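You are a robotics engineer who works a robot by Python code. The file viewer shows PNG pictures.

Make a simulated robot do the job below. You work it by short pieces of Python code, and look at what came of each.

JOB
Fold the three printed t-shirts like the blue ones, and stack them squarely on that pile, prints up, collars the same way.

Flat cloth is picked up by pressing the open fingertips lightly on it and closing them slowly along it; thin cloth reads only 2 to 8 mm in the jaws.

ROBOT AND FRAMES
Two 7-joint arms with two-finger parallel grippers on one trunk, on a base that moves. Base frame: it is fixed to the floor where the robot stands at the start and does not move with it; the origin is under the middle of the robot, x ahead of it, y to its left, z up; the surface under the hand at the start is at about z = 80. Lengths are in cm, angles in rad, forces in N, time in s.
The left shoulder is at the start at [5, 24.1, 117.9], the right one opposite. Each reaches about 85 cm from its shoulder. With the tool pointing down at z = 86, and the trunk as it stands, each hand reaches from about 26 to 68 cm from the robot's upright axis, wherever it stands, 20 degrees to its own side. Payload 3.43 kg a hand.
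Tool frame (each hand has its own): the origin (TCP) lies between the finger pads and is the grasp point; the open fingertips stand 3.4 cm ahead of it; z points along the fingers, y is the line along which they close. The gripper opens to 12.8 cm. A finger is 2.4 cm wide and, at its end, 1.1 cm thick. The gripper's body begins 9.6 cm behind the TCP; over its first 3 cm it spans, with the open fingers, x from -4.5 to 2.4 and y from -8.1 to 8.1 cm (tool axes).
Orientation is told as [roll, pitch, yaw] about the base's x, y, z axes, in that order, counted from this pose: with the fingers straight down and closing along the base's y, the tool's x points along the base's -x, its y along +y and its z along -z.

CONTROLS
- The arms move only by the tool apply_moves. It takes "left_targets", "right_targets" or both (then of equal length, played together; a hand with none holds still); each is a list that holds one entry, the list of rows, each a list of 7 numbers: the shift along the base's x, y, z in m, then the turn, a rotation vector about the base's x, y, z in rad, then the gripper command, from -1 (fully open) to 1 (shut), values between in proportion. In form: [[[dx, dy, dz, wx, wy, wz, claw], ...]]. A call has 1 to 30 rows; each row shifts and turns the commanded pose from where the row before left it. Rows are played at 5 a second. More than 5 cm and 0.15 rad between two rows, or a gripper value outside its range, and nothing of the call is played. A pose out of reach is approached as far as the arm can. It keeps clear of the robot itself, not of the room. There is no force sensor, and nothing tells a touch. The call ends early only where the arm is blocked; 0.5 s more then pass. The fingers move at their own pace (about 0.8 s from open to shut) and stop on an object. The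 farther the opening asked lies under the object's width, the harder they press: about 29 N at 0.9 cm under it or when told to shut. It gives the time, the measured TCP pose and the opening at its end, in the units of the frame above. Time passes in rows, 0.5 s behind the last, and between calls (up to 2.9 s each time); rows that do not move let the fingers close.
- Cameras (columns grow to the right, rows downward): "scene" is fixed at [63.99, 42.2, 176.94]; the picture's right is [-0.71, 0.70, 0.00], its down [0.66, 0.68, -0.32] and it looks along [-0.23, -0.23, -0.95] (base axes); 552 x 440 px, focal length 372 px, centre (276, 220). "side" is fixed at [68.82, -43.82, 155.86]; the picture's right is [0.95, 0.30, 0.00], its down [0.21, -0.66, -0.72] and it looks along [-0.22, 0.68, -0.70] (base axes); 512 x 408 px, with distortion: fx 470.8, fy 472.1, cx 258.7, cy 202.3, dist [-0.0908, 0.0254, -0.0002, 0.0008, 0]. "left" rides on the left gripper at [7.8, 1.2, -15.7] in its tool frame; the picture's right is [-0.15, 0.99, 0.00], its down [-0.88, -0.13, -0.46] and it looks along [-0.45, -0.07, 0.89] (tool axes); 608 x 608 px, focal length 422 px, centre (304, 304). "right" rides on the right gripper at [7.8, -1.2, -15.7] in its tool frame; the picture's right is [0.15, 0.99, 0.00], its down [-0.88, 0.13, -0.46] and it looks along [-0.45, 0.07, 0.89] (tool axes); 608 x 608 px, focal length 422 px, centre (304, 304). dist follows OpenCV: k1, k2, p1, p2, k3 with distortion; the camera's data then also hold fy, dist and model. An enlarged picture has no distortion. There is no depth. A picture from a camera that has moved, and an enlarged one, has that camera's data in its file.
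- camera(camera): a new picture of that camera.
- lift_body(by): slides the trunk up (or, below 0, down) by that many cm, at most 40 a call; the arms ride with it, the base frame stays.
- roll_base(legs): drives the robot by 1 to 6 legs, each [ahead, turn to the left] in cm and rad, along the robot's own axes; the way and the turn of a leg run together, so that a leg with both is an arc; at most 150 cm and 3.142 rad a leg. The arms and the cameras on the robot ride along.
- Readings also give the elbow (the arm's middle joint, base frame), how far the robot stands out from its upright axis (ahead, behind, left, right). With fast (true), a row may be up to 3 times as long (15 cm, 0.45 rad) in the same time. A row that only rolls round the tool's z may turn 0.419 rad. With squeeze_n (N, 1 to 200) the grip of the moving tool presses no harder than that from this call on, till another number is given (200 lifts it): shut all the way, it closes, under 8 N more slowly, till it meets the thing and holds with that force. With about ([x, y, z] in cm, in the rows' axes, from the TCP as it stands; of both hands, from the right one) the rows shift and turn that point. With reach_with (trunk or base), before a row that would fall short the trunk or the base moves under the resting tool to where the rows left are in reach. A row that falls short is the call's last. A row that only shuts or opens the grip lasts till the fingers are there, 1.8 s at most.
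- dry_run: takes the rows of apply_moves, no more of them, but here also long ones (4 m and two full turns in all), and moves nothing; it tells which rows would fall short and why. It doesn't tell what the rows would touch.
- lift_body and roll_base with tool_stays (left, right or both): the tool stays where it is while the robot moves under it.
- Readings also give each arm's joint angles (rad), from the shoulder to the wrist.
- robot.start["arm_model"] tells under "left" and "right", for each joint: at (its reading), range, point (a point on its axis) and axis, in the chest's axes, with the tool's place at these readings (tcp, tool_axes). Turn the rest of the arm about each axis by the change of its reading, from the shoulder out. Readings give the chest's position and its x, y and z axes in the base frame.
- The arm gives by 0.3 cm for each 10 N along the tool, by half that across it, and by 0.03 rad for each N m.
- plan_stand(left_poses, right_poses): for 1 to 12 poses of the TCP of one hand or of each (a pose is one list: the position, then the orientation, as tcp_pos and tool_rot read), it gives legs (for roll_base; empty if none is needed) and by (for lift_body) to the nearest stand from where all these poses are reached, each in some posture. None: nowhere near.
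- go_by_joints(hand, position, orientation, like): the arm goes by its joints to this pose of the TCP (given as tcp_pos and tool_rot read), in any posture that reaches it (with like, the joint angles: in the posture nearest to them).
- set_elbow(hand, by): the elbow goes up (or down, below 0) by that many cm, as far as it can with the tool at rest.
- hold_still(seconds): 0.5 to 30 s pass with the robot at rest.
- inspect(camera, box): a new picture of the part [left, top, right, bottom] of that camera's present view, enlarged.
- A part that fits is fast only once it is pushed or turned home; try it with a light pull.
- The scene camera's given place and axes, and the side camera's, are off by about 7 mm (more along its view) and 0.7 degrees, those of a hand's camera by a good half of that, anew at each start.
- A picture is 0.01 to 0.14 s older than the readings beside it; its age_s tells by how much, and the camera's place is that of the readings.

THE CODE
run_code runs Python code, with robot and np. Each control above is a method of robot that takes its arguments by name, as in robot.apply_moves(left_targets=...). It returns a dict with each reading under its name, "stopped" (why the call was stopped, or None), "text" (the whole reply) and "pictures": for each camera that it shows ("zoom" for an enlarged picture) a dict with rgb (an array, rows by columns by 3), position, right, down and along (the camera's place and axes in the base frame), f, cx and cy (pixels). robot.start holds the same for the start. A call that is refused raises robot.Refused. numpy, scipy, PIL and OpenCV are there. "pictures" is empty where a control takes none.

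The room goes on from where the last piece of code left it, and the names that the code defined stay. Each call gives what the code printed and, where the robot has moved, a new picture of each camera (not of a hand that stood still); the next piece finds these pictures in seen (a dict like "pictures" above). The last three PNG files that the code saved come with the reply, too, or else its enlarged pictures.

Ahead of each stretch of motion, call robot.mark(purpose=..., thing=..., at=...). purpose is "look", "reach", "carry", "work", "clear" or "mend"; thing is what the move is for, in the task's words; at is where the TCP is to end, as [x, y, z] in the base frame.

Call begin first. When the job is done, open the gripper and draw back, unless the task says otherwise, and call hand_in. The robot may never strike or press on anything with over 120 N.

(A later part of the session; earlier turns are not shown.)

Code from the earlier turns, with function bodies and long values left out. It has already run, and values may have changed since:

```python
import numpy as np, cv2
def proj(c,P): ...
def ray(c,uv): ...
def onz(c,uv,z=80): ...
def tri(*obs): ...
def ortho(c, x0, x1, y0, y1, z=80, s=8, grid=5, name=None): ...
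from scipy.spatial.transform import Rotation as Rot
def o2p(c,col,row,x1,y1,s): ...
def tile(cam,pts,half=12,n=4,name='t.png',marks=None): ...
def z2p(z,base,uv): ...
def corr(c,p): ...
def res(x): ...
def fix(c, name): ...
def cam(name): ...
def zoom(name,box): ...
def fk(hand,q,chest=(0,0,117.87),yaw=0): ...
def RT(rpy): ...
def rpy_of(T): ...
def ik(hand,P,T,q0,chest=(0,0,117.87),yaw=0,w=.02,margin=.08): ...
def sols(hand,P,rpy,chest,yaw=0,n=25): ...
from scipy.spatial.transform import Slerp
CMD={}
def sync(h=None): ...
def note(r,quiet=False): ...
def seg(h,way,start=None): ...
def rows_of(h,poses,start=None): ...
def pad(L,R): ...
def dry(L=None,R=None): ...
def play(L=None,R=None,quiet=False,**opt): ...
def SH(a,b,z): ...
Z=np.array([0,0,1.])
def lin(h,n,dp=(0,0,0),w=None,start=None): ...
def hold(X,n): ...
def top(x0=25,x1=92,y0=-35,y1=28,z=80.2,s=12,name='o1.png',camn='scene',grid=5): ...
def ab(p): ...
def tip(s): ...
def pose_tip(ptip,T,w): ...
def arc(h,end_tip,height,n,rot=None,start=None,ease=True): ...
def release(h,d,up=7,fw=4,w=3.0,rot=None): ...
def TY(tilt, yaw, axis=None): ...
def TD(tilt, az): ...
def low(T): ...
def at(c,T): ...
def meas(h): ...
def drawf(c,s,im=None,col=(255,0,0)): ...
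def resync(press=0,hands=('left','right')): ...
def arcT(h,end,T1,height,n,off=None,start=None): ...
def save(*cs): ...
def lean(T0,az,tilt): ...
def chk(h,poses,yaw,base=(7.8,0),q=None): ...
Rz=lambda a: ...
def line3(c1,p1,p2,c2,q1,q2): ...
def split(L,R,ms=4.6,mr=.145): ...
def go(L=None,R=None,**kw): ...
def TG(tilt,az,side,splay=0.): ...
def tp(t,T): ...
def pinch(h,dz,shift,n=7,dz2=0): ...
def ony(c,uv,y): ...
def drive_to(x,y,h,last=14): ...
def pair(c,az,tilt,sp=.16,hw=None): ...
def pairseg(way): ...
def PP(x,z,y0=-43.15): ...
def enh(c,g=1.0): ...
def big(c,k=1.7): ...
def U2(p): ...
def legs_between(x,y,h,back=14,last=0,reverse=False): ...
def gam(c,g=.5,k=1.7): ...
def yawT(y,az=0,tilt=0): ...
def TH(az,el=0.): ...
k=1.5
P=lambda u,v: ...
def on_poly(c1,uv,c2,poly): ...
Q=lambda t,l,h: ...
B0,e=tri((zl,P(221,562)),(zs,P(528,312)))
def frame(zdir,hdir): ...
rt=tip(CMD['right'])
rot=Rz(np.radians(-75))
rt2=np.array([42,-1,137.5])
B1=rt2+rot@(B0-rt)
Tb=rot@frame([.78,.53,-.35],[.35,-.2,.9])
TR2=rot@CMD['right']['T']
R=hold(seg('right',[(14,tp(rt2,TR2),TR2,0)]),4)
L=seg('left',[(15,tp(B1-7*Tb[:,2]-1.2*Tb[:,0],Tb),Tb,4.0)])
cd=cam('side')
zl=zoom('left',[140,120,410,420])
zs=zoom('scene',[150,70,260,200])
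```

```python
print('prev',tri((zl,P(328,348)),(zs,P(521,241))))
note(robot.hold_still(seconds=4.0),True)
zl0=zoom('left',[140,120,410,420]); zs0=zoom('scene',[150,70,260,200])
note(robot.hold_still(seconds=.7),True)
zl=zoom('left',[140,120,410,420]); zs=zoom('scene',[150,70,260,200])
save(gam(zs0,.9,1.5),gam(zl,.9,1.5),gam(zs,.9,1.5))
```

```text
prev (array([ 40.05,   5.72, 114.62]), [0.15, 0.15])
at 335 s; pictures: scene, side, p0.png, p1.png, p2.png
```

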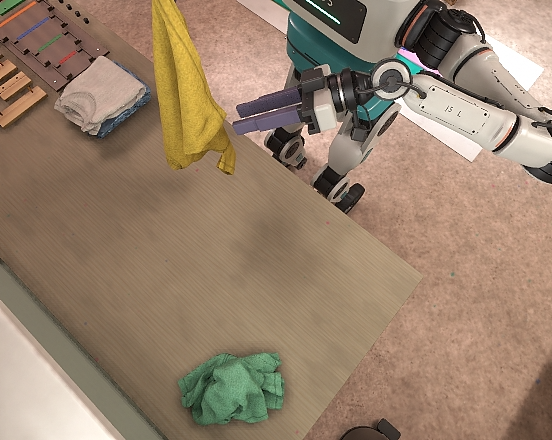

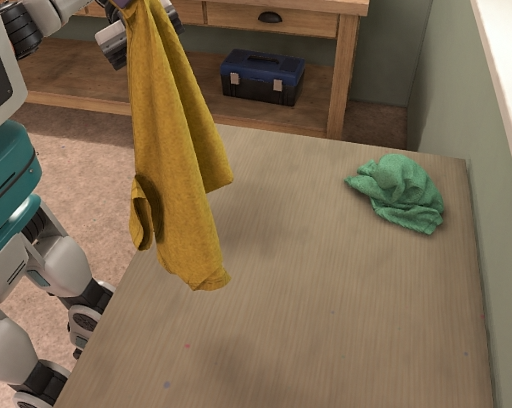

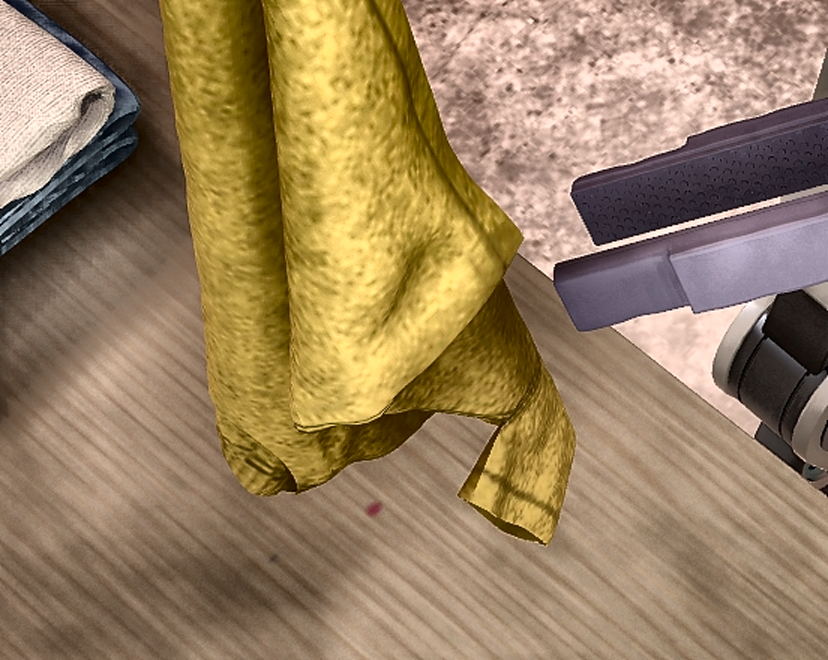

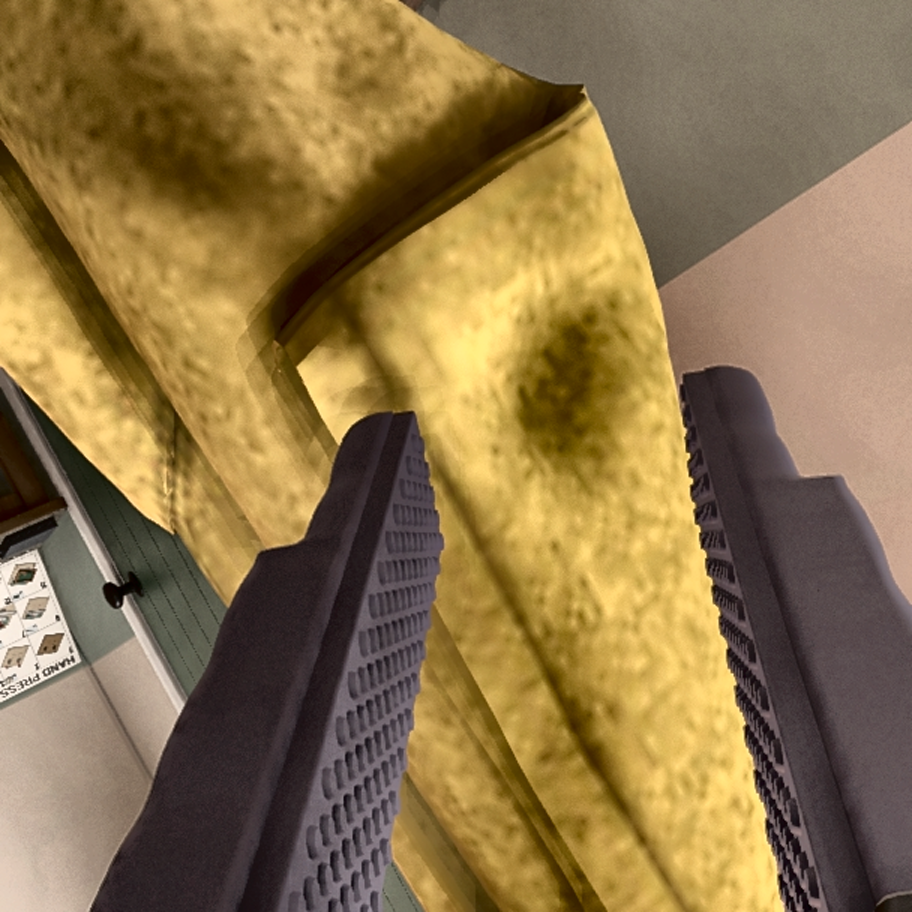

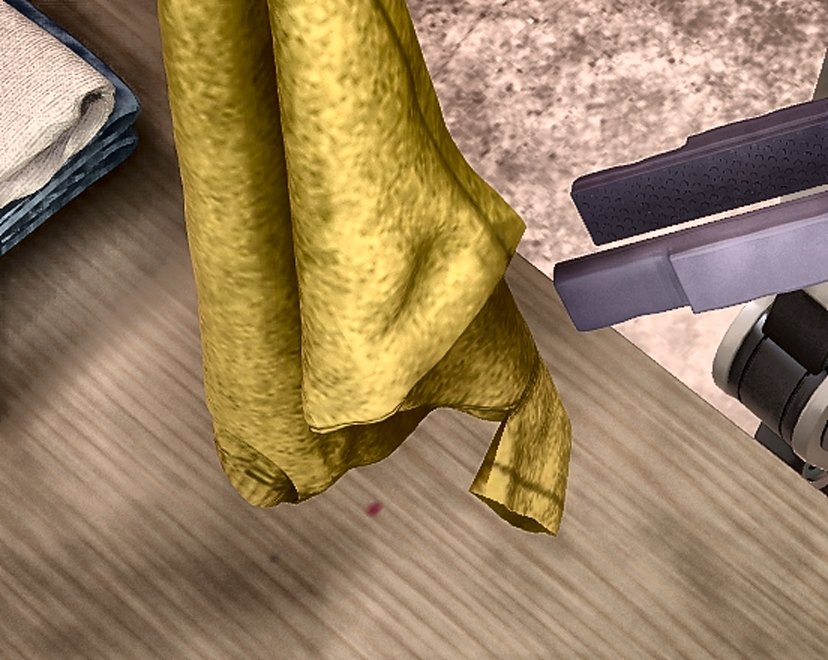

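```python
B0,e=tri((zl,P(298,365)),(zs,P(526,227))); print('B',B0,e)
ps=[P(526,227),P(505,275),P(460,330),P(410,390),P(395,412),P(320,432)]
ph=[P(526,227),P(490,190),P(455,140),P(425,70),P(405,0)]
for uv in [(340,285),(420,230),(500,175),(560,130)]:
    d,p,q=on_poly(zl,np.array(P(*uv)),zs,ps); print('seam',round(d,1),p.round(1),(q*k).round())
for uv in [(335,435),(445,600),(520,750)]:
    d,p,q=on_poly(zl,np.array(P(*uv)),zs,ph); print('hem',round(d,1),p.round(1),(q*k).round())
for a in (-10,-18,-25):
    Tb=frame([np.cos(np.radians(a)),np.sin(np.radians(a)),-.37],[.3,-.3,.9])
    g=B0+np.array([.15,.05,0])-1.1*Tb[:,0]
    L=seg('left',[(6,tp(g-3*Tb[:,2],Tb),Tb,4.0),(5,tp(g+3*Tb[:,2],Tb),Tb,4.0)])
    dry(*split(L,None))
```

```text
B [ 39.52   5.41 114.65] [0.16, 0.16]
seam 0.1 [ 41.1   5.7 113.5] [504. 276.]
seam 0.5 [ 43.1   6.  113.1] [470. 317.]
seam 0.5 [ 45.3   6.2 112.7] [433. 362.]
seam 0.1 [ 47.1   6.5 112.2] [402. 401.]
hem 0.3 [ 39.8   5.1 115.9] [510. 211.]
hem 0.3 [ 40.8   4.2 119.6] [462. 150.]
hem 0.4 [ 41.1   3.6 123. ] [430.  81.]
left n 11 max step 1.87 0.099
left hand would fall short: row 2, 3, 4, 5, 6 (row 2: joint 4 at its end (1 is at the shoulder); short by 0.9 cm and 0.052 rad; another posture of the arm reaches the last pose; with reach_with the robot looks for a place from which the rows are in reach)
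left n 11 max step 1.79 0.082
left hand would fall short: row 2, 3, 4, 5, 6 (row 2: joint 4 at its end (1 is at the shoulder); short by 0.5 cm and 0.035 rad; another posture of the arm reaches the last pose; with reach_with the robot looks for a place from which the rows are in reach)
left n 11 max step 1.75 0.07
left hand would fall short: row 3, 4, 5, 6 (row 3: joint 4 at its end (1 is at the shoulder); short by 1.0 cm and 0.07 rad; another posture of the arm reaches the last pose; with reach_with the robot looks for a place from which the rows are in reach)
at 335 s; pictures: scene, side
```

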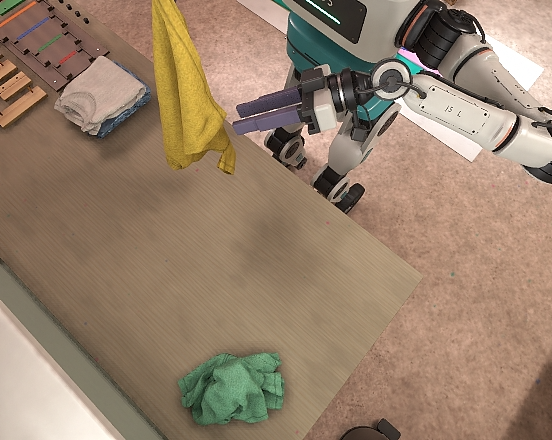

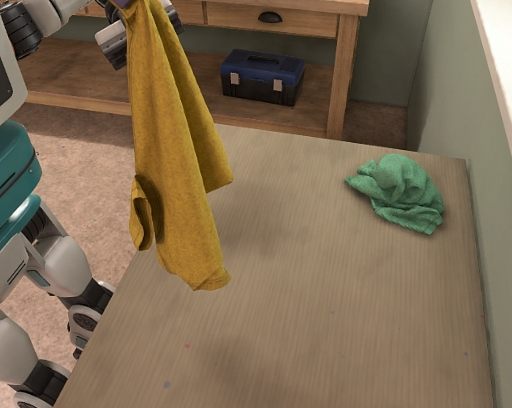

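```python
for a,s_,t0 in [(-10,.55,-1.5),(-15,.55,-1.5),(-10,.7,-1.5),(-15,.7,-1.5)]:
    Tb=frame([np.cos(np.radians(a)),np.sin(np.radians(a)),-s_],[.3,-.3,.9])
    g=B0+np.array([.15,.05,0])-1.3*Tb[:,0]
    L=seg('left',[(7,tp(g+t0*Tb[:,2],Tb),Tb,4.5),(5,tp(g+2.8*Tb[:,2],Tb),Tb,4.5)])
    dry(*split(L,None))
    print([tip(s).round(1).tolist() for s in L[:7]])
```

```text
left n 12 max step 1.4 0.089
every row is in reach
[[39.6, 8.7, 118.2], [39.2, 7.7, 118.0], [39.0, 6.9, 117.7], [38.9, 6.2, 117.5], [38.9, 5.7, 117.2], [38.9, 5.4, 116.8], [38.9, 5.3, 116.5]]
left n 12 max step 1.28 0.08
every row is in reach
[[39.6, 8.8, 118.2], [39.2, 7.9, 118.0], [39.0, 7.1, 117.7], [38.9, 6.5, 117.5], [38.9, 5.9, 117.2], [38.9, 5.6, 116.8], [38.9, 5.4, 116.5]]
left n 12 max step 1.36 0.094
every row is in reach
[[39.7, 8.7, 118.2], [39.5, 7.7, 118.0], [39.3, 6.9, 117.8], [39.2, 6.2, 117.5], [39.2, 5.6, 117.2], [39.1, 5.3, 116.9], [39.1, 5.2, 116.5]]
left n 12 max step 1.25 0.086
every row is in reach
[[39.7, 8.7, 118.2], [39.4, 7.9, 118.0], [39.3, 7.1, 117.8], [39.2, 6.4, 117.5], [39.2, 5.9, 117.2], [39.1, 5.5, 116.9], [39.1, 5.3, 116.6]]
at 335 s; pictures: scene, side
```

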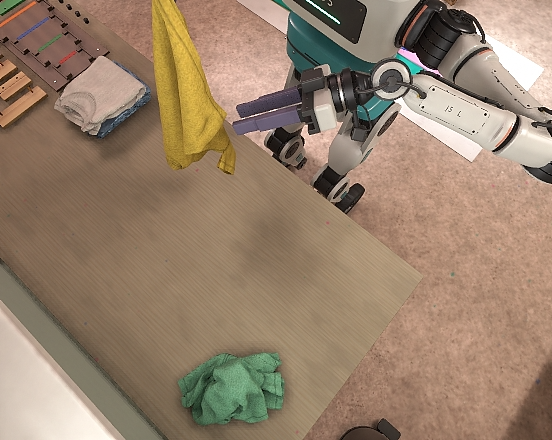

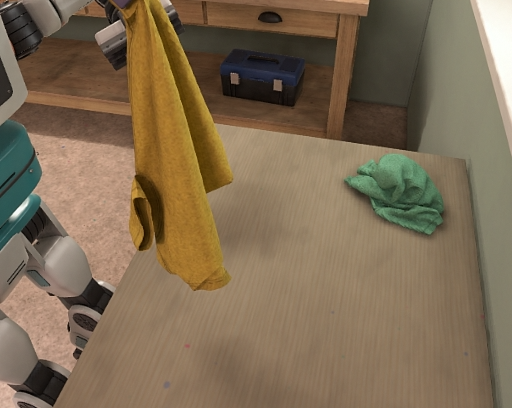

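```python
a=-8
Tb=frame([np.cos(np.radians(a)),np.sin(np.radians(a)),-.56],[.3,-.3,.9])
g=B0+np.array([.15,.35,0])-1.3*Tb[:,0]
L=seg('left',[(7,tp(g-1.6*Tb[:,2],Tb),Tb,3.8),(5,tp(g+2.9*Tb[:,2],Tb),Tb,3.6)])
r=go(L)
zl=zoom('left',[170,150,440,420]); zs=zoom('scene',[170,80,260,170])
save(gam(zl,.9,1.5),gam(zs,.9,1.5))
```

```text
left n 12 max step 1.39 0.093
every row is in reach
t 338.1 stop None base [-7.54, 0.48, 0.036] chest [-7.21, 0.28, 118.21]
  left [39.85, 5.24, 116.06] [0.422, -1.003, -0.627] open 3.62 | cmd [ 39.8    5.4  115.99] q [ 2.01  0.48 -1.6   2.27  0.92 -1.53  1.42]
  right [39.64, -1.3, 140.03] [-0.275, -0.73, 0.45] open 0.27 | cmd [ 39.65  -1.14 139.95] q [ 2.48  0.22 -1.44  1.32  1.67 -1.74  0.81]
at 338 s; pictures: scene, left, side, p0.png, p1.png
```

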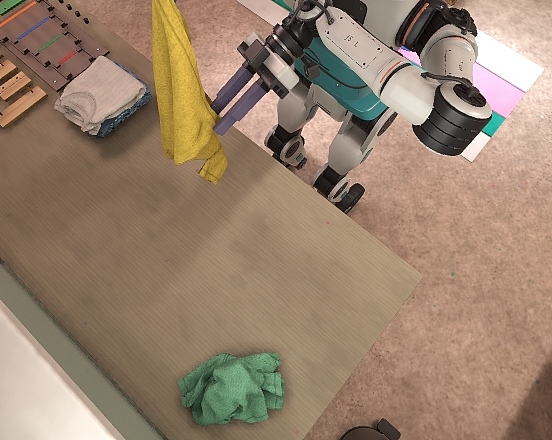

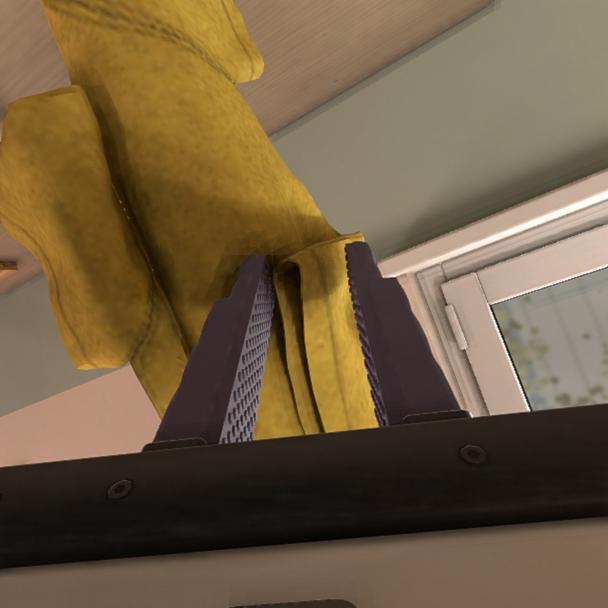

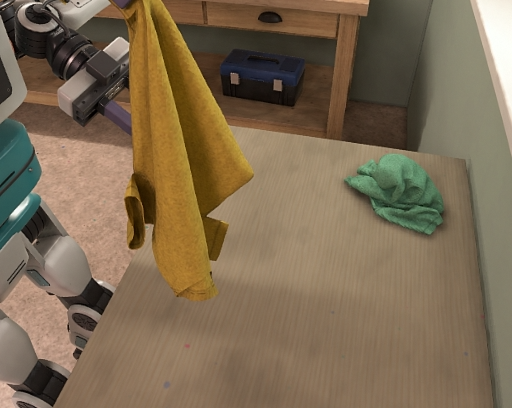

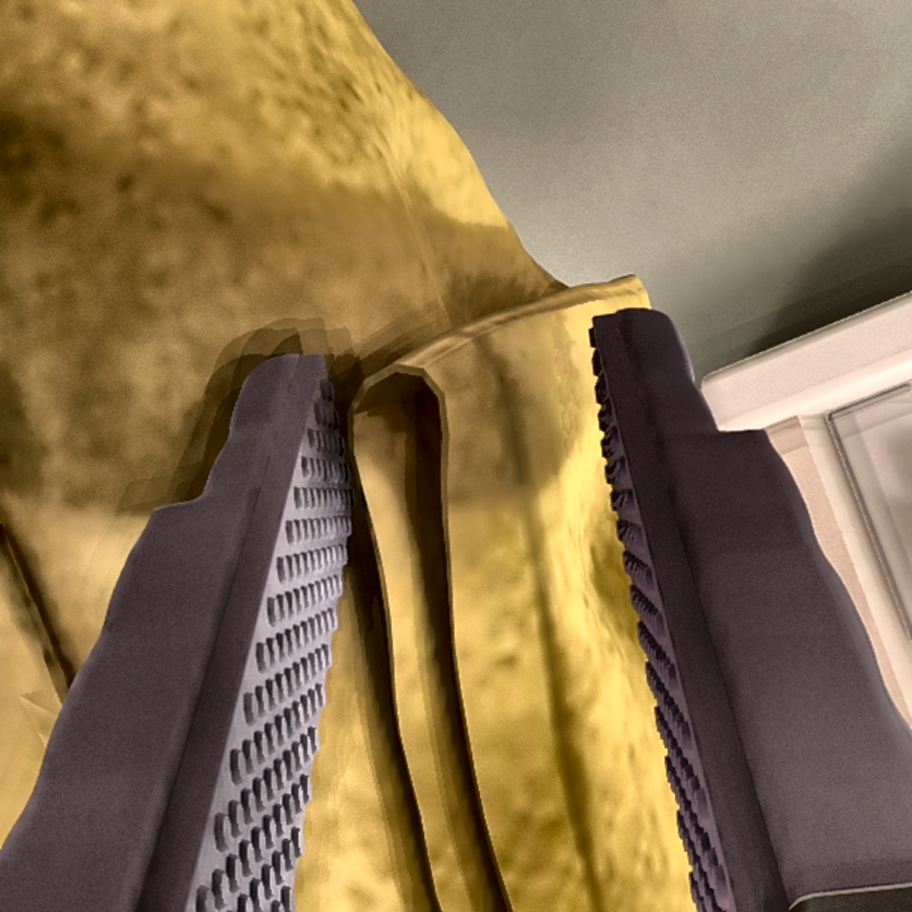

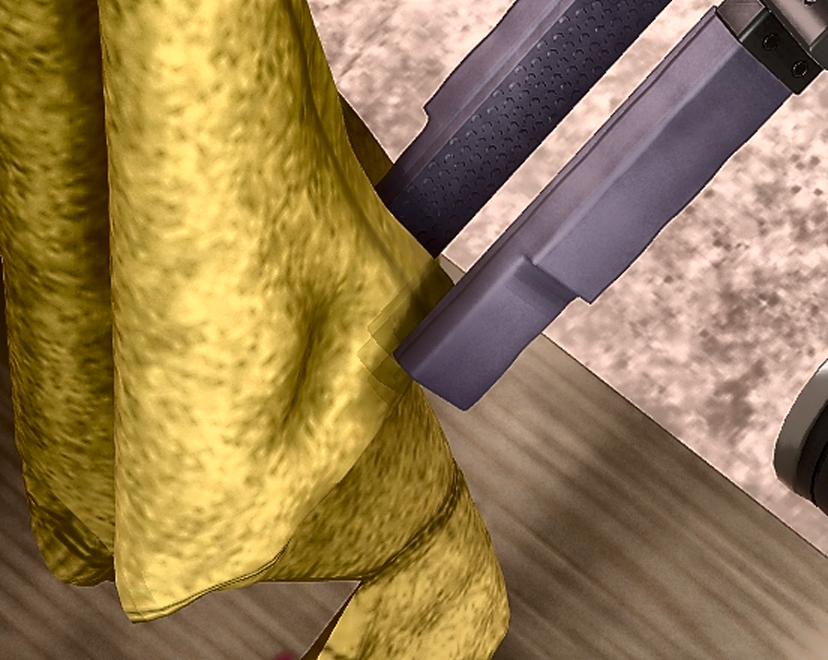

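```python
m=meas('left')
for a,b in [((440,395),(452,283)),((440,395),(455,290))]:
    p,e=tri((zl,P(*a)),(zs,P(*b))); print(p,e,m['T'].T@(p-tip(m)))
ps=[P(455,288),P(410,375),P(350,465),P(290,545),P(270,572),P(135,620)]
for uv in [(470,345),(520,315)]:
    d,p,q=on_poly(zl,np.array(P(*uv)),zs,ps); print('seam',round(d,1),(m['T'].T@(p-tip(m))).round(1),(q*k).round())
ph=[P(452,283),P(400,222),P(360,170),P(335,90)]
for uv in [(447,520),(455,650)]:
    d,p,q=on_poly(zl,np.array(P(*uv)),zs,ph); print('hem',round(d,1),(m['T'].T@(p-tip(m))).round(1),(q*k).round())
```

```text
[ 40.89   5.07 114.31] [0.21, 0.21] [ 0.97 -0.28 -1.63]
[ 40.92   5.14 114.25] [0.11, 0.11] [ 1.03 -0.22 -1.58]
seam 0.5 [1.1 0.3 0.2] [422. 353.]
seam 0.1 [0.9 1.  1.8] [387. 410.]
hem 0.7 [-0.5 -0.3 -2. ] [429. 256.]
hem 0.1 [-2.2 -0.4 -2.3] [393. 213.]
at 338 s; pictures: none, as the robot has not moved
```

```python
L=hold(lin('left',5,Tb[:,2]*.5,0),2)
r=go(L)
zl=zoom('left',[170,150,440,420]); zs=zoom('scene',[170,80,260,170])
save(gam(zl,.9,1.5),gam(zs,.9,1.5))
```

```text
left n 7 max step 0.1 0.0
every row is in reach
t 342.5 stop None base [-7.54, 0.48, 0.036] chest [-7.2, 0.28, 118.21]
  left [40.23, 5.34, 115.7] [0.423, -1.004, -0.628] open 0.25 | cmd [ 40.23   5.34 115.75] q [ 2.    0.48 -1.61  2.26  0.91 -1.52  1.42]
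  right [39.66, -1.3, 140.02] [-0.276, -0.729, 0.449] open 0.27 | cmd [ 39.65  -1.14 139.95] q [ 2.48  0.22 -1.44  1.32  1.67 -1.74  0.81]
at 343 s; pictures: scene, left, side, p0.png, p1.png
```

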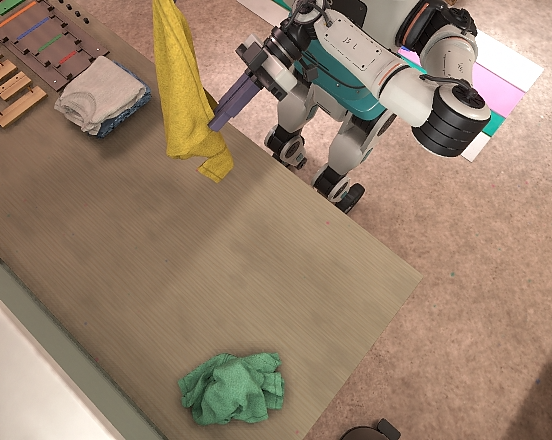

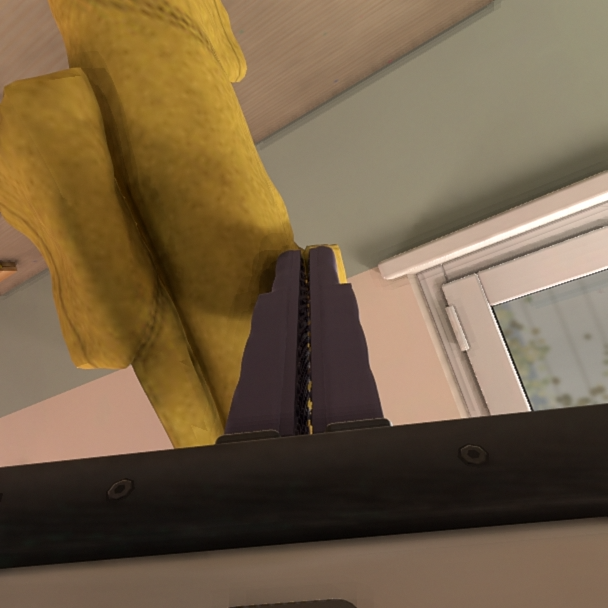

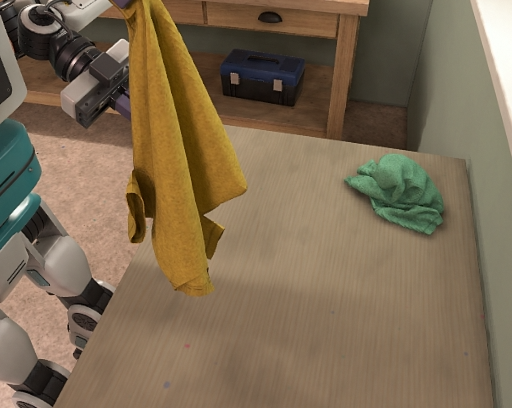

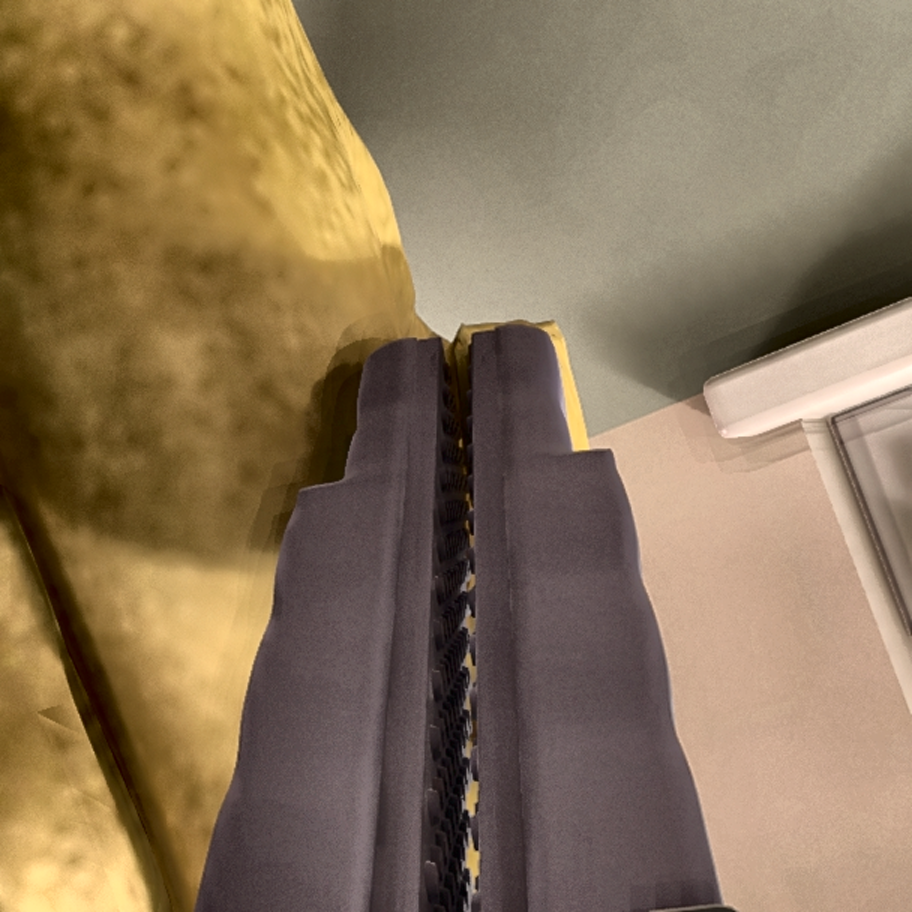

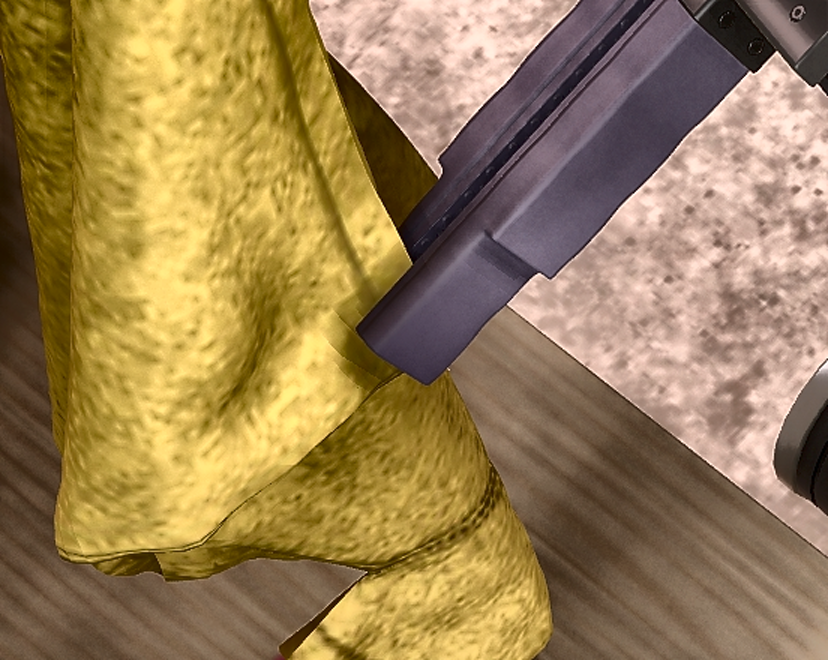

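```python
resync(); CMD['left']['w']=0; CMD['right']['w']=0
AZT=np.radians(4.2); ax=np.array([np.cos(AZT),np.sin(AZT),0]); nn=np.array([-ax[1],ax[0],0]); E0=np.array([25.85,2.0,0])
S=lambda d,b,z: E0+d*ax+b*nn+Z*z
(pl,Tl),(pr,Tr)=pair(S(0,0,128),AZT,.15,.12,14.6)
def mid(h,T1,f): return Slerp([0,1],Rot.from_matrix([CMD[h]['T'],T1]))(f).as_matrix()
Tlm,Trm=mid('left',Tl,.5),mid('right',Tr,.5)
L=seg('left',[(9,tp([40,13.5,122],Tlm),Tlm,0),(11,pl,Tl,0)])
R=seg('right',[(9,tp([39,-8,134],Trm),Trm,0),(11,pr,Tr,0)])
print([round(np.linalg.norm(tip(a)-tip(b)),1) for a,b in zip(L,R)])
robot.mark(purpose='work',thing='yellow t-shirt (spread it by both hem corners)',at=list(pl.round(1)))
r=go(hold(L,3),hold(R,3))
cs=cam('scene'); cd=cam('side')
save(big(cs),big(cd))
```

```text
[np.float64(23.7), np.float64(23.3), np.float64(23.1), np.float64(23.1), np.float64(23.3), np.float64(23.6), np.float64(24.0), np.float64(24.3), np.float64(24.6), np.float64(24.9), np.float64(25.3), np.float64(25.7), np.float64(26.1), np.float64(26.6), np.float64(27.0), np.float64(27.5), np.float64(28.0), np.float64(28.4), np.float64(28.8), np.float64(29.2)]
left n 23 max step 1.85 0.076
right n 23 max step 1.54 0.077
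every row is in reach
t 347.7 stop None base [-7.54, 0.48, 0.036] chest [-7.2, 0.28, 118.23]
  left [24.39, 16.87, 131.33] [0.15, -0.119, -1.512] open 0.3 | cmd [ 24.25  16.93 131.34] q [ 2.49  0.69 -1.47  1.68  2.33 -1.93 -0.3 ]
  right [26.44, -12.96, 131.21] [-0.144, -0.111, 1.659] open 0.27 | cmd [ 26.45 -13.   131.34] q [ 2.46  0.64 -1.46  1.64  2.32 -1.92 -0.39]
at 348 s; pictures: scene, right, left, side, p0.png, p1.png
```

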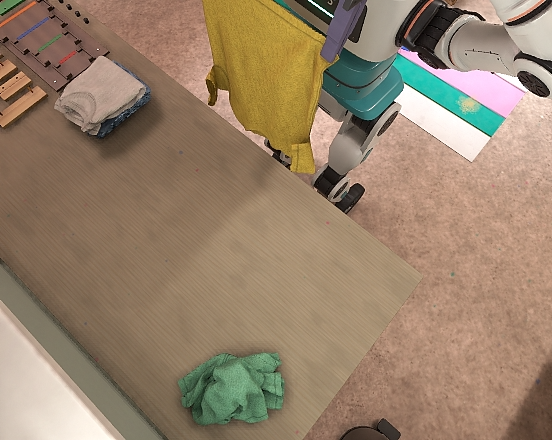

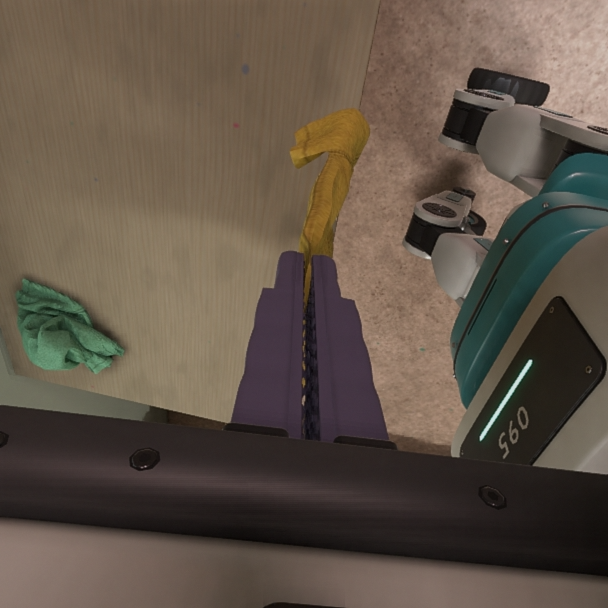

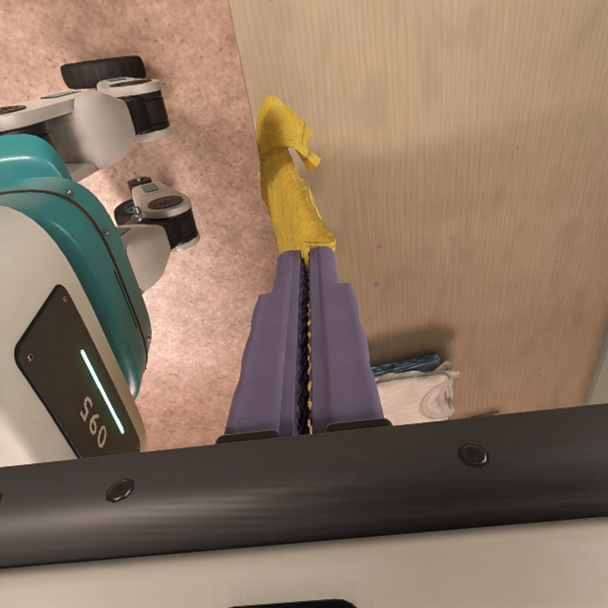

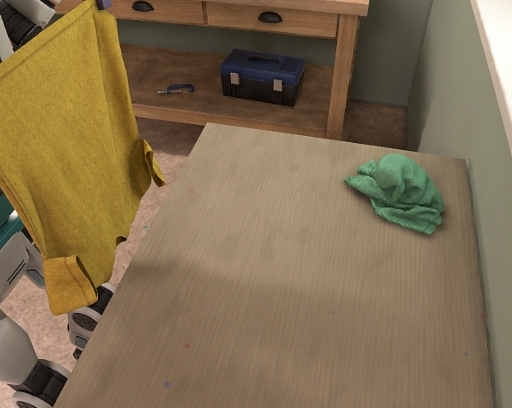

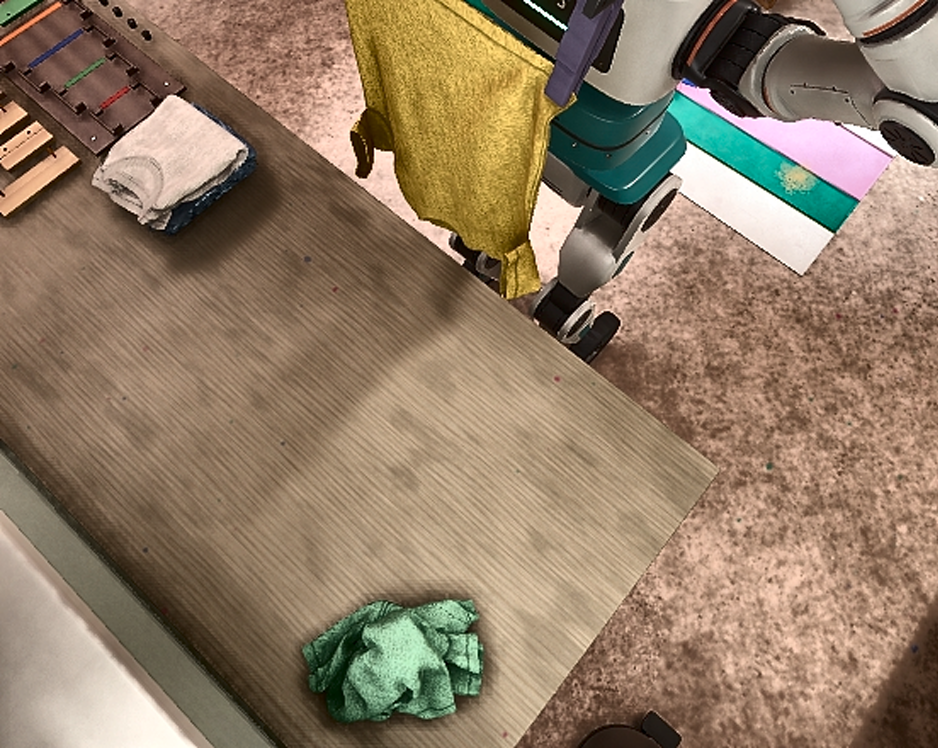

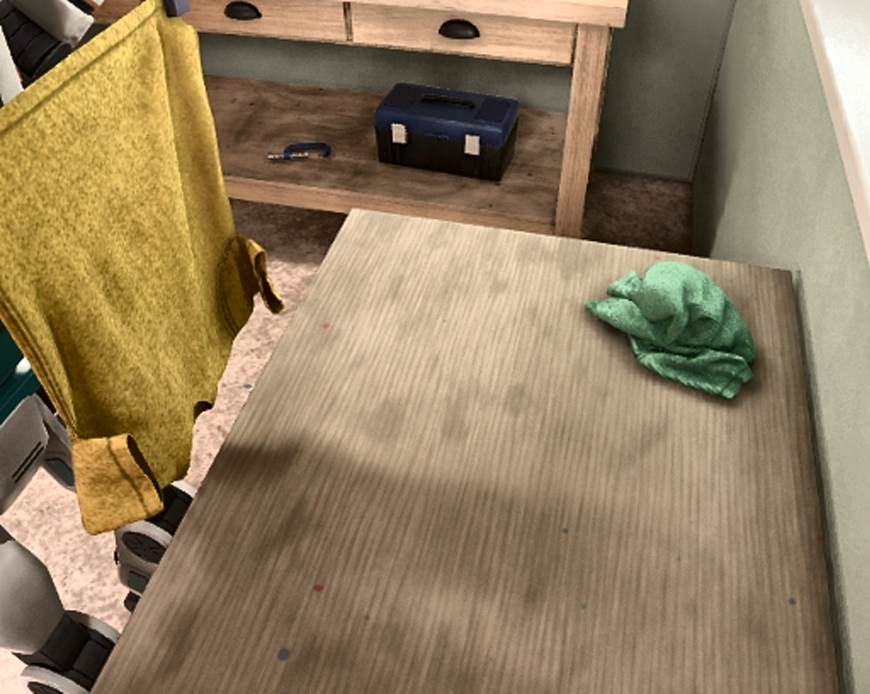

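```python
zl=zoom('left',[220,80,380,260]); zr=zoom('right',[250,90,410,270]); zd=zoom('side',[20,110,200,330])
save(gam(zl,.9,1.5),gam(zr,.7,1.5),gam(zd,.8,1.7))
```

```text
at 351 s; pictures: p0.png, p1.png, p2.png
```

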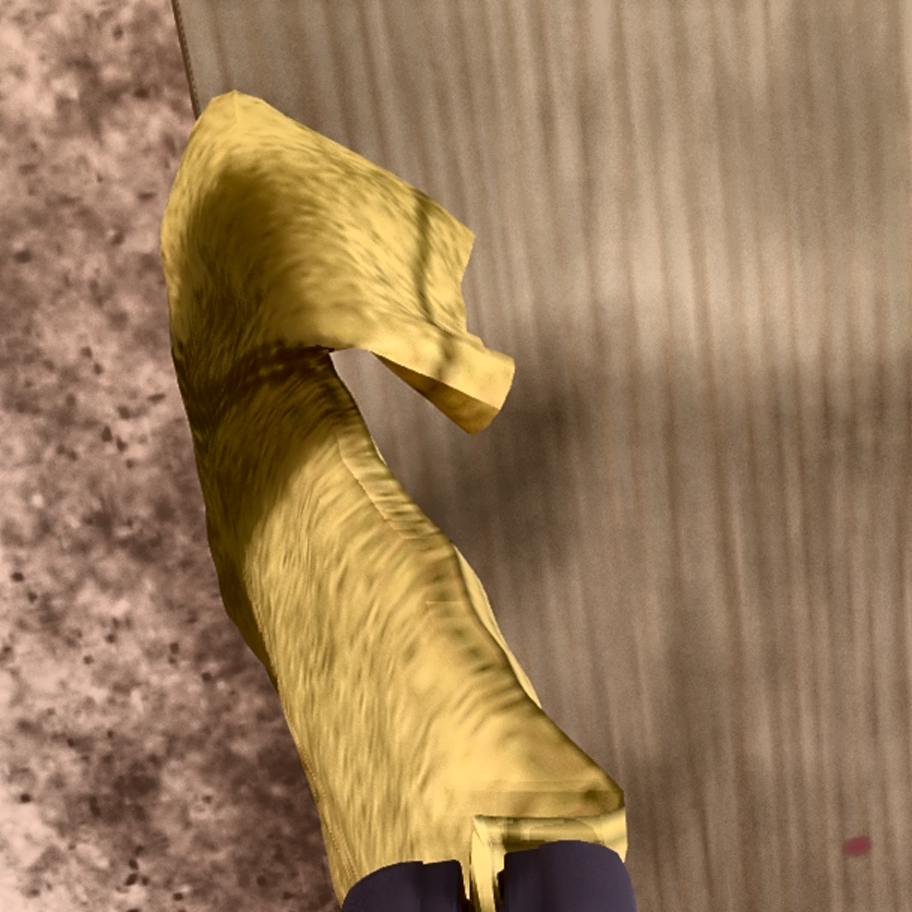

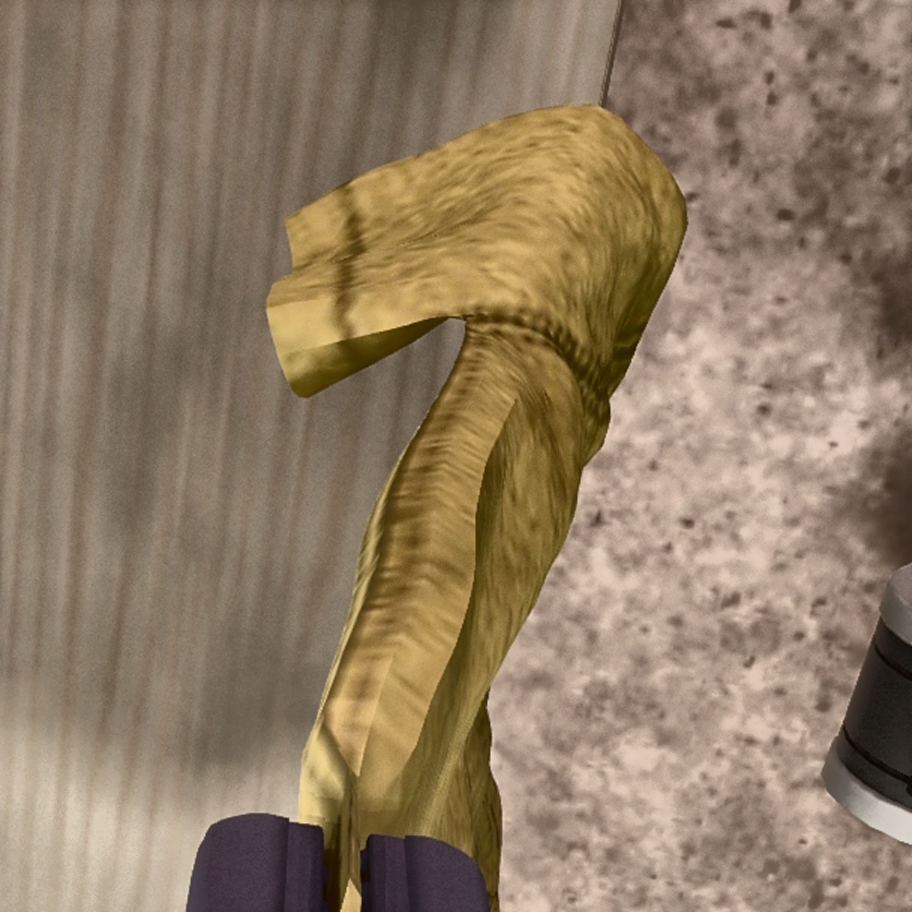

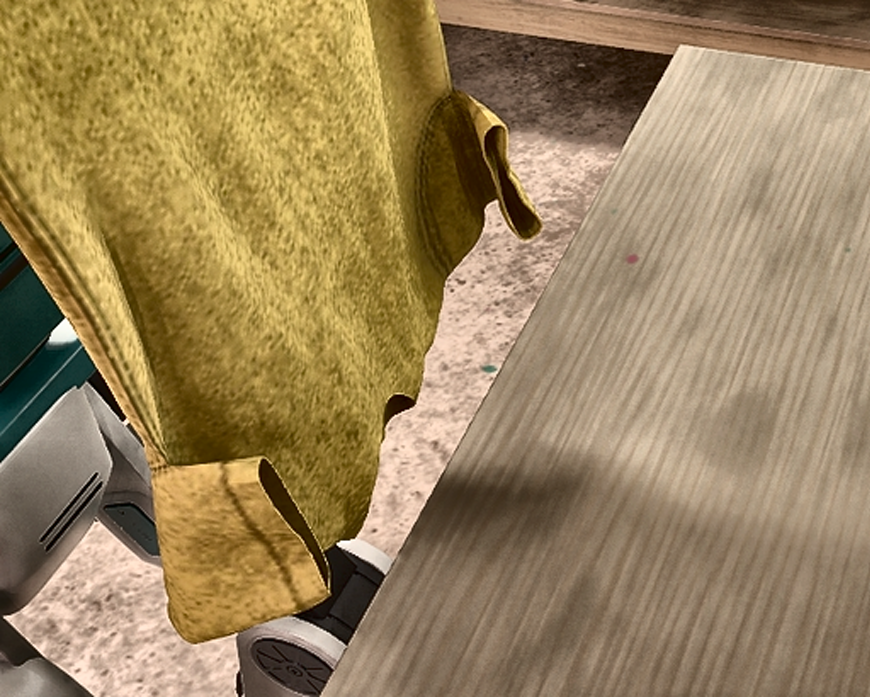

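```python
Pd=lambda u,v:(u/1.7,v/1.7)
def sb(p): p=np.array(p); return np.array([(p-E0)@ax,(p-E0)@nn,p[2]]).round(1)
for n_,a,b in [('R cuff tip',(zr,P(287,217)),(zd,Pd(330,595))),('R cuff low',(zr,P(290,370)),(zd,Pd(262,458))),('R armpit',(zr,P(462,320)),(zd,Pd(165,465))),('R shoulder',(zr,P(600,105)),(zd,Pd(185,640))),
  ('L cuff tip',(zl,P(473,235)),(zd,Pd(535,235))),('L cuff low',(zl,P(500,405)),(zd,Pd(497,125))),('L armpit',(zl,P(330,350)),(zd,Pd(455,92))),('L sh',(zl,P(235,92)),(zd,Pd(487,205)))]:
    p,e=tri(a,b); print(n_,sb(p),e)
print(sb(tip(meas('left'))),sb(tip(meas('right'))))
zs=zoom('scene',[190,20,340,190]); save(gam(zs,.9,1.7))
```

```text
R cuff tip [  6.1 -14.5  95.3] [0.02, 0.02]
R cuff low [  4.4 -13.5 104. ] [0.09, 0.09]
R armpit [  1.2 -15.4 105. ] [0.07, 0.07]
R shoulder [ -0.2 -17.8  94. ] [0.01, 0.01]
L cuff tip [ 5.1 14.2 93.8] [0.26, 0.26]
L cuff low [  4.3  13.  103.2] [0.11, 0.11]
L armpit [  1.1  14.7 103.8] [0.02, 0.02]
L sh [ 0.3 17.7 92.5] [0.44, 0.44]
[  0.1  14.5 128. ] [ -0.  -14.6 127.9]
at 354 s; pictures: p0.png
```

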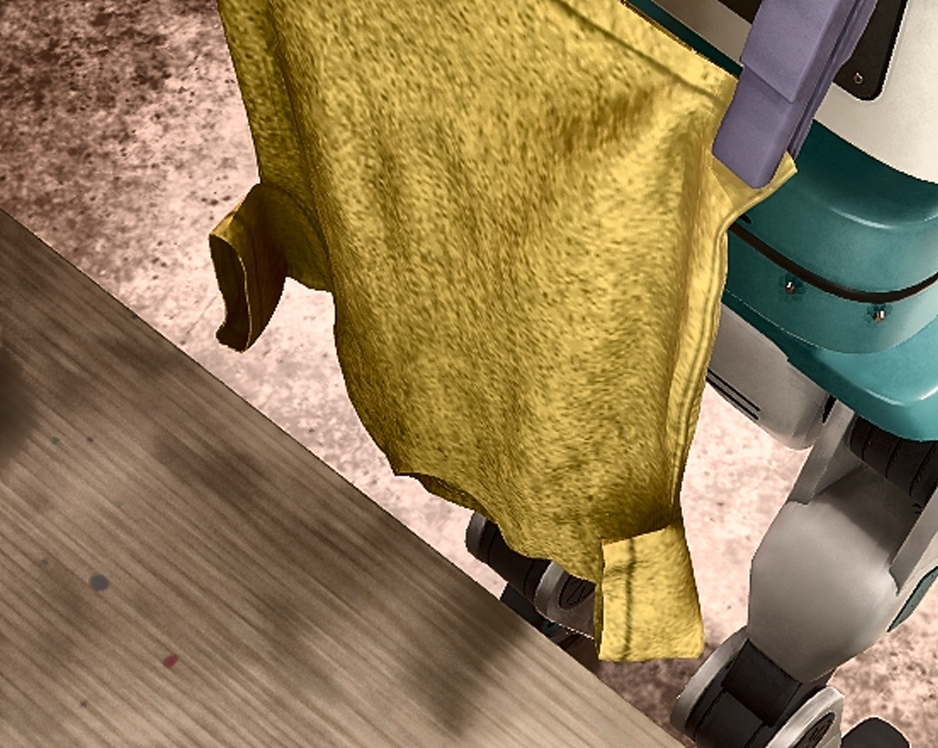

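```python
def PS(d,z,tilt,hw=14.9,sp=.12,b=0): return pair(S(d,b,z),AZT,tilt,sp,hw)
L,R=pairseg([(6,PS(-1.6,118,.15),0),(4,PS(2,113.5,.12),0),(4,PS(8,109,.08),0),(6,PS(17,100.5,0),0)])
robot.mark(purpose='work',thing='yellow t-shirt (lay it flat, front down)',at=list(PS(37,81,-.15)[0][0].round(1)))
r=go(L,R)
cs=cam('scene'); cd=cam('side')
save(big(cs),big(cd))
```

```text
left n 20 max step 2.2 0.013
right n 20 max step 2.2 0.013
every row is in reach
t 359.1 stop None base [-7.54, 0.48, 0.036] chest [-7.3, 0.25, 118.29]
  left [42.03, 18.41, 103.92] [0.005, -0.121, -1.498] open 0.3 | cmd [ 41.68  18.51 103.88] q [ 1.91  0.66 -1.77  1.58  1.91 -1.48 -0.64]
  right [43.87, -11.99, 103.84] [0.001, -0.116, 1.642] open 0.27 | cmd [ 43.93 -12.02 103.88] q [ 1.89  0.57 -1.76  1.5   1.91 -1.49 -0.7 ]
at 359 s; pictures: scene, right, left, side, p0.png, p1.png
```

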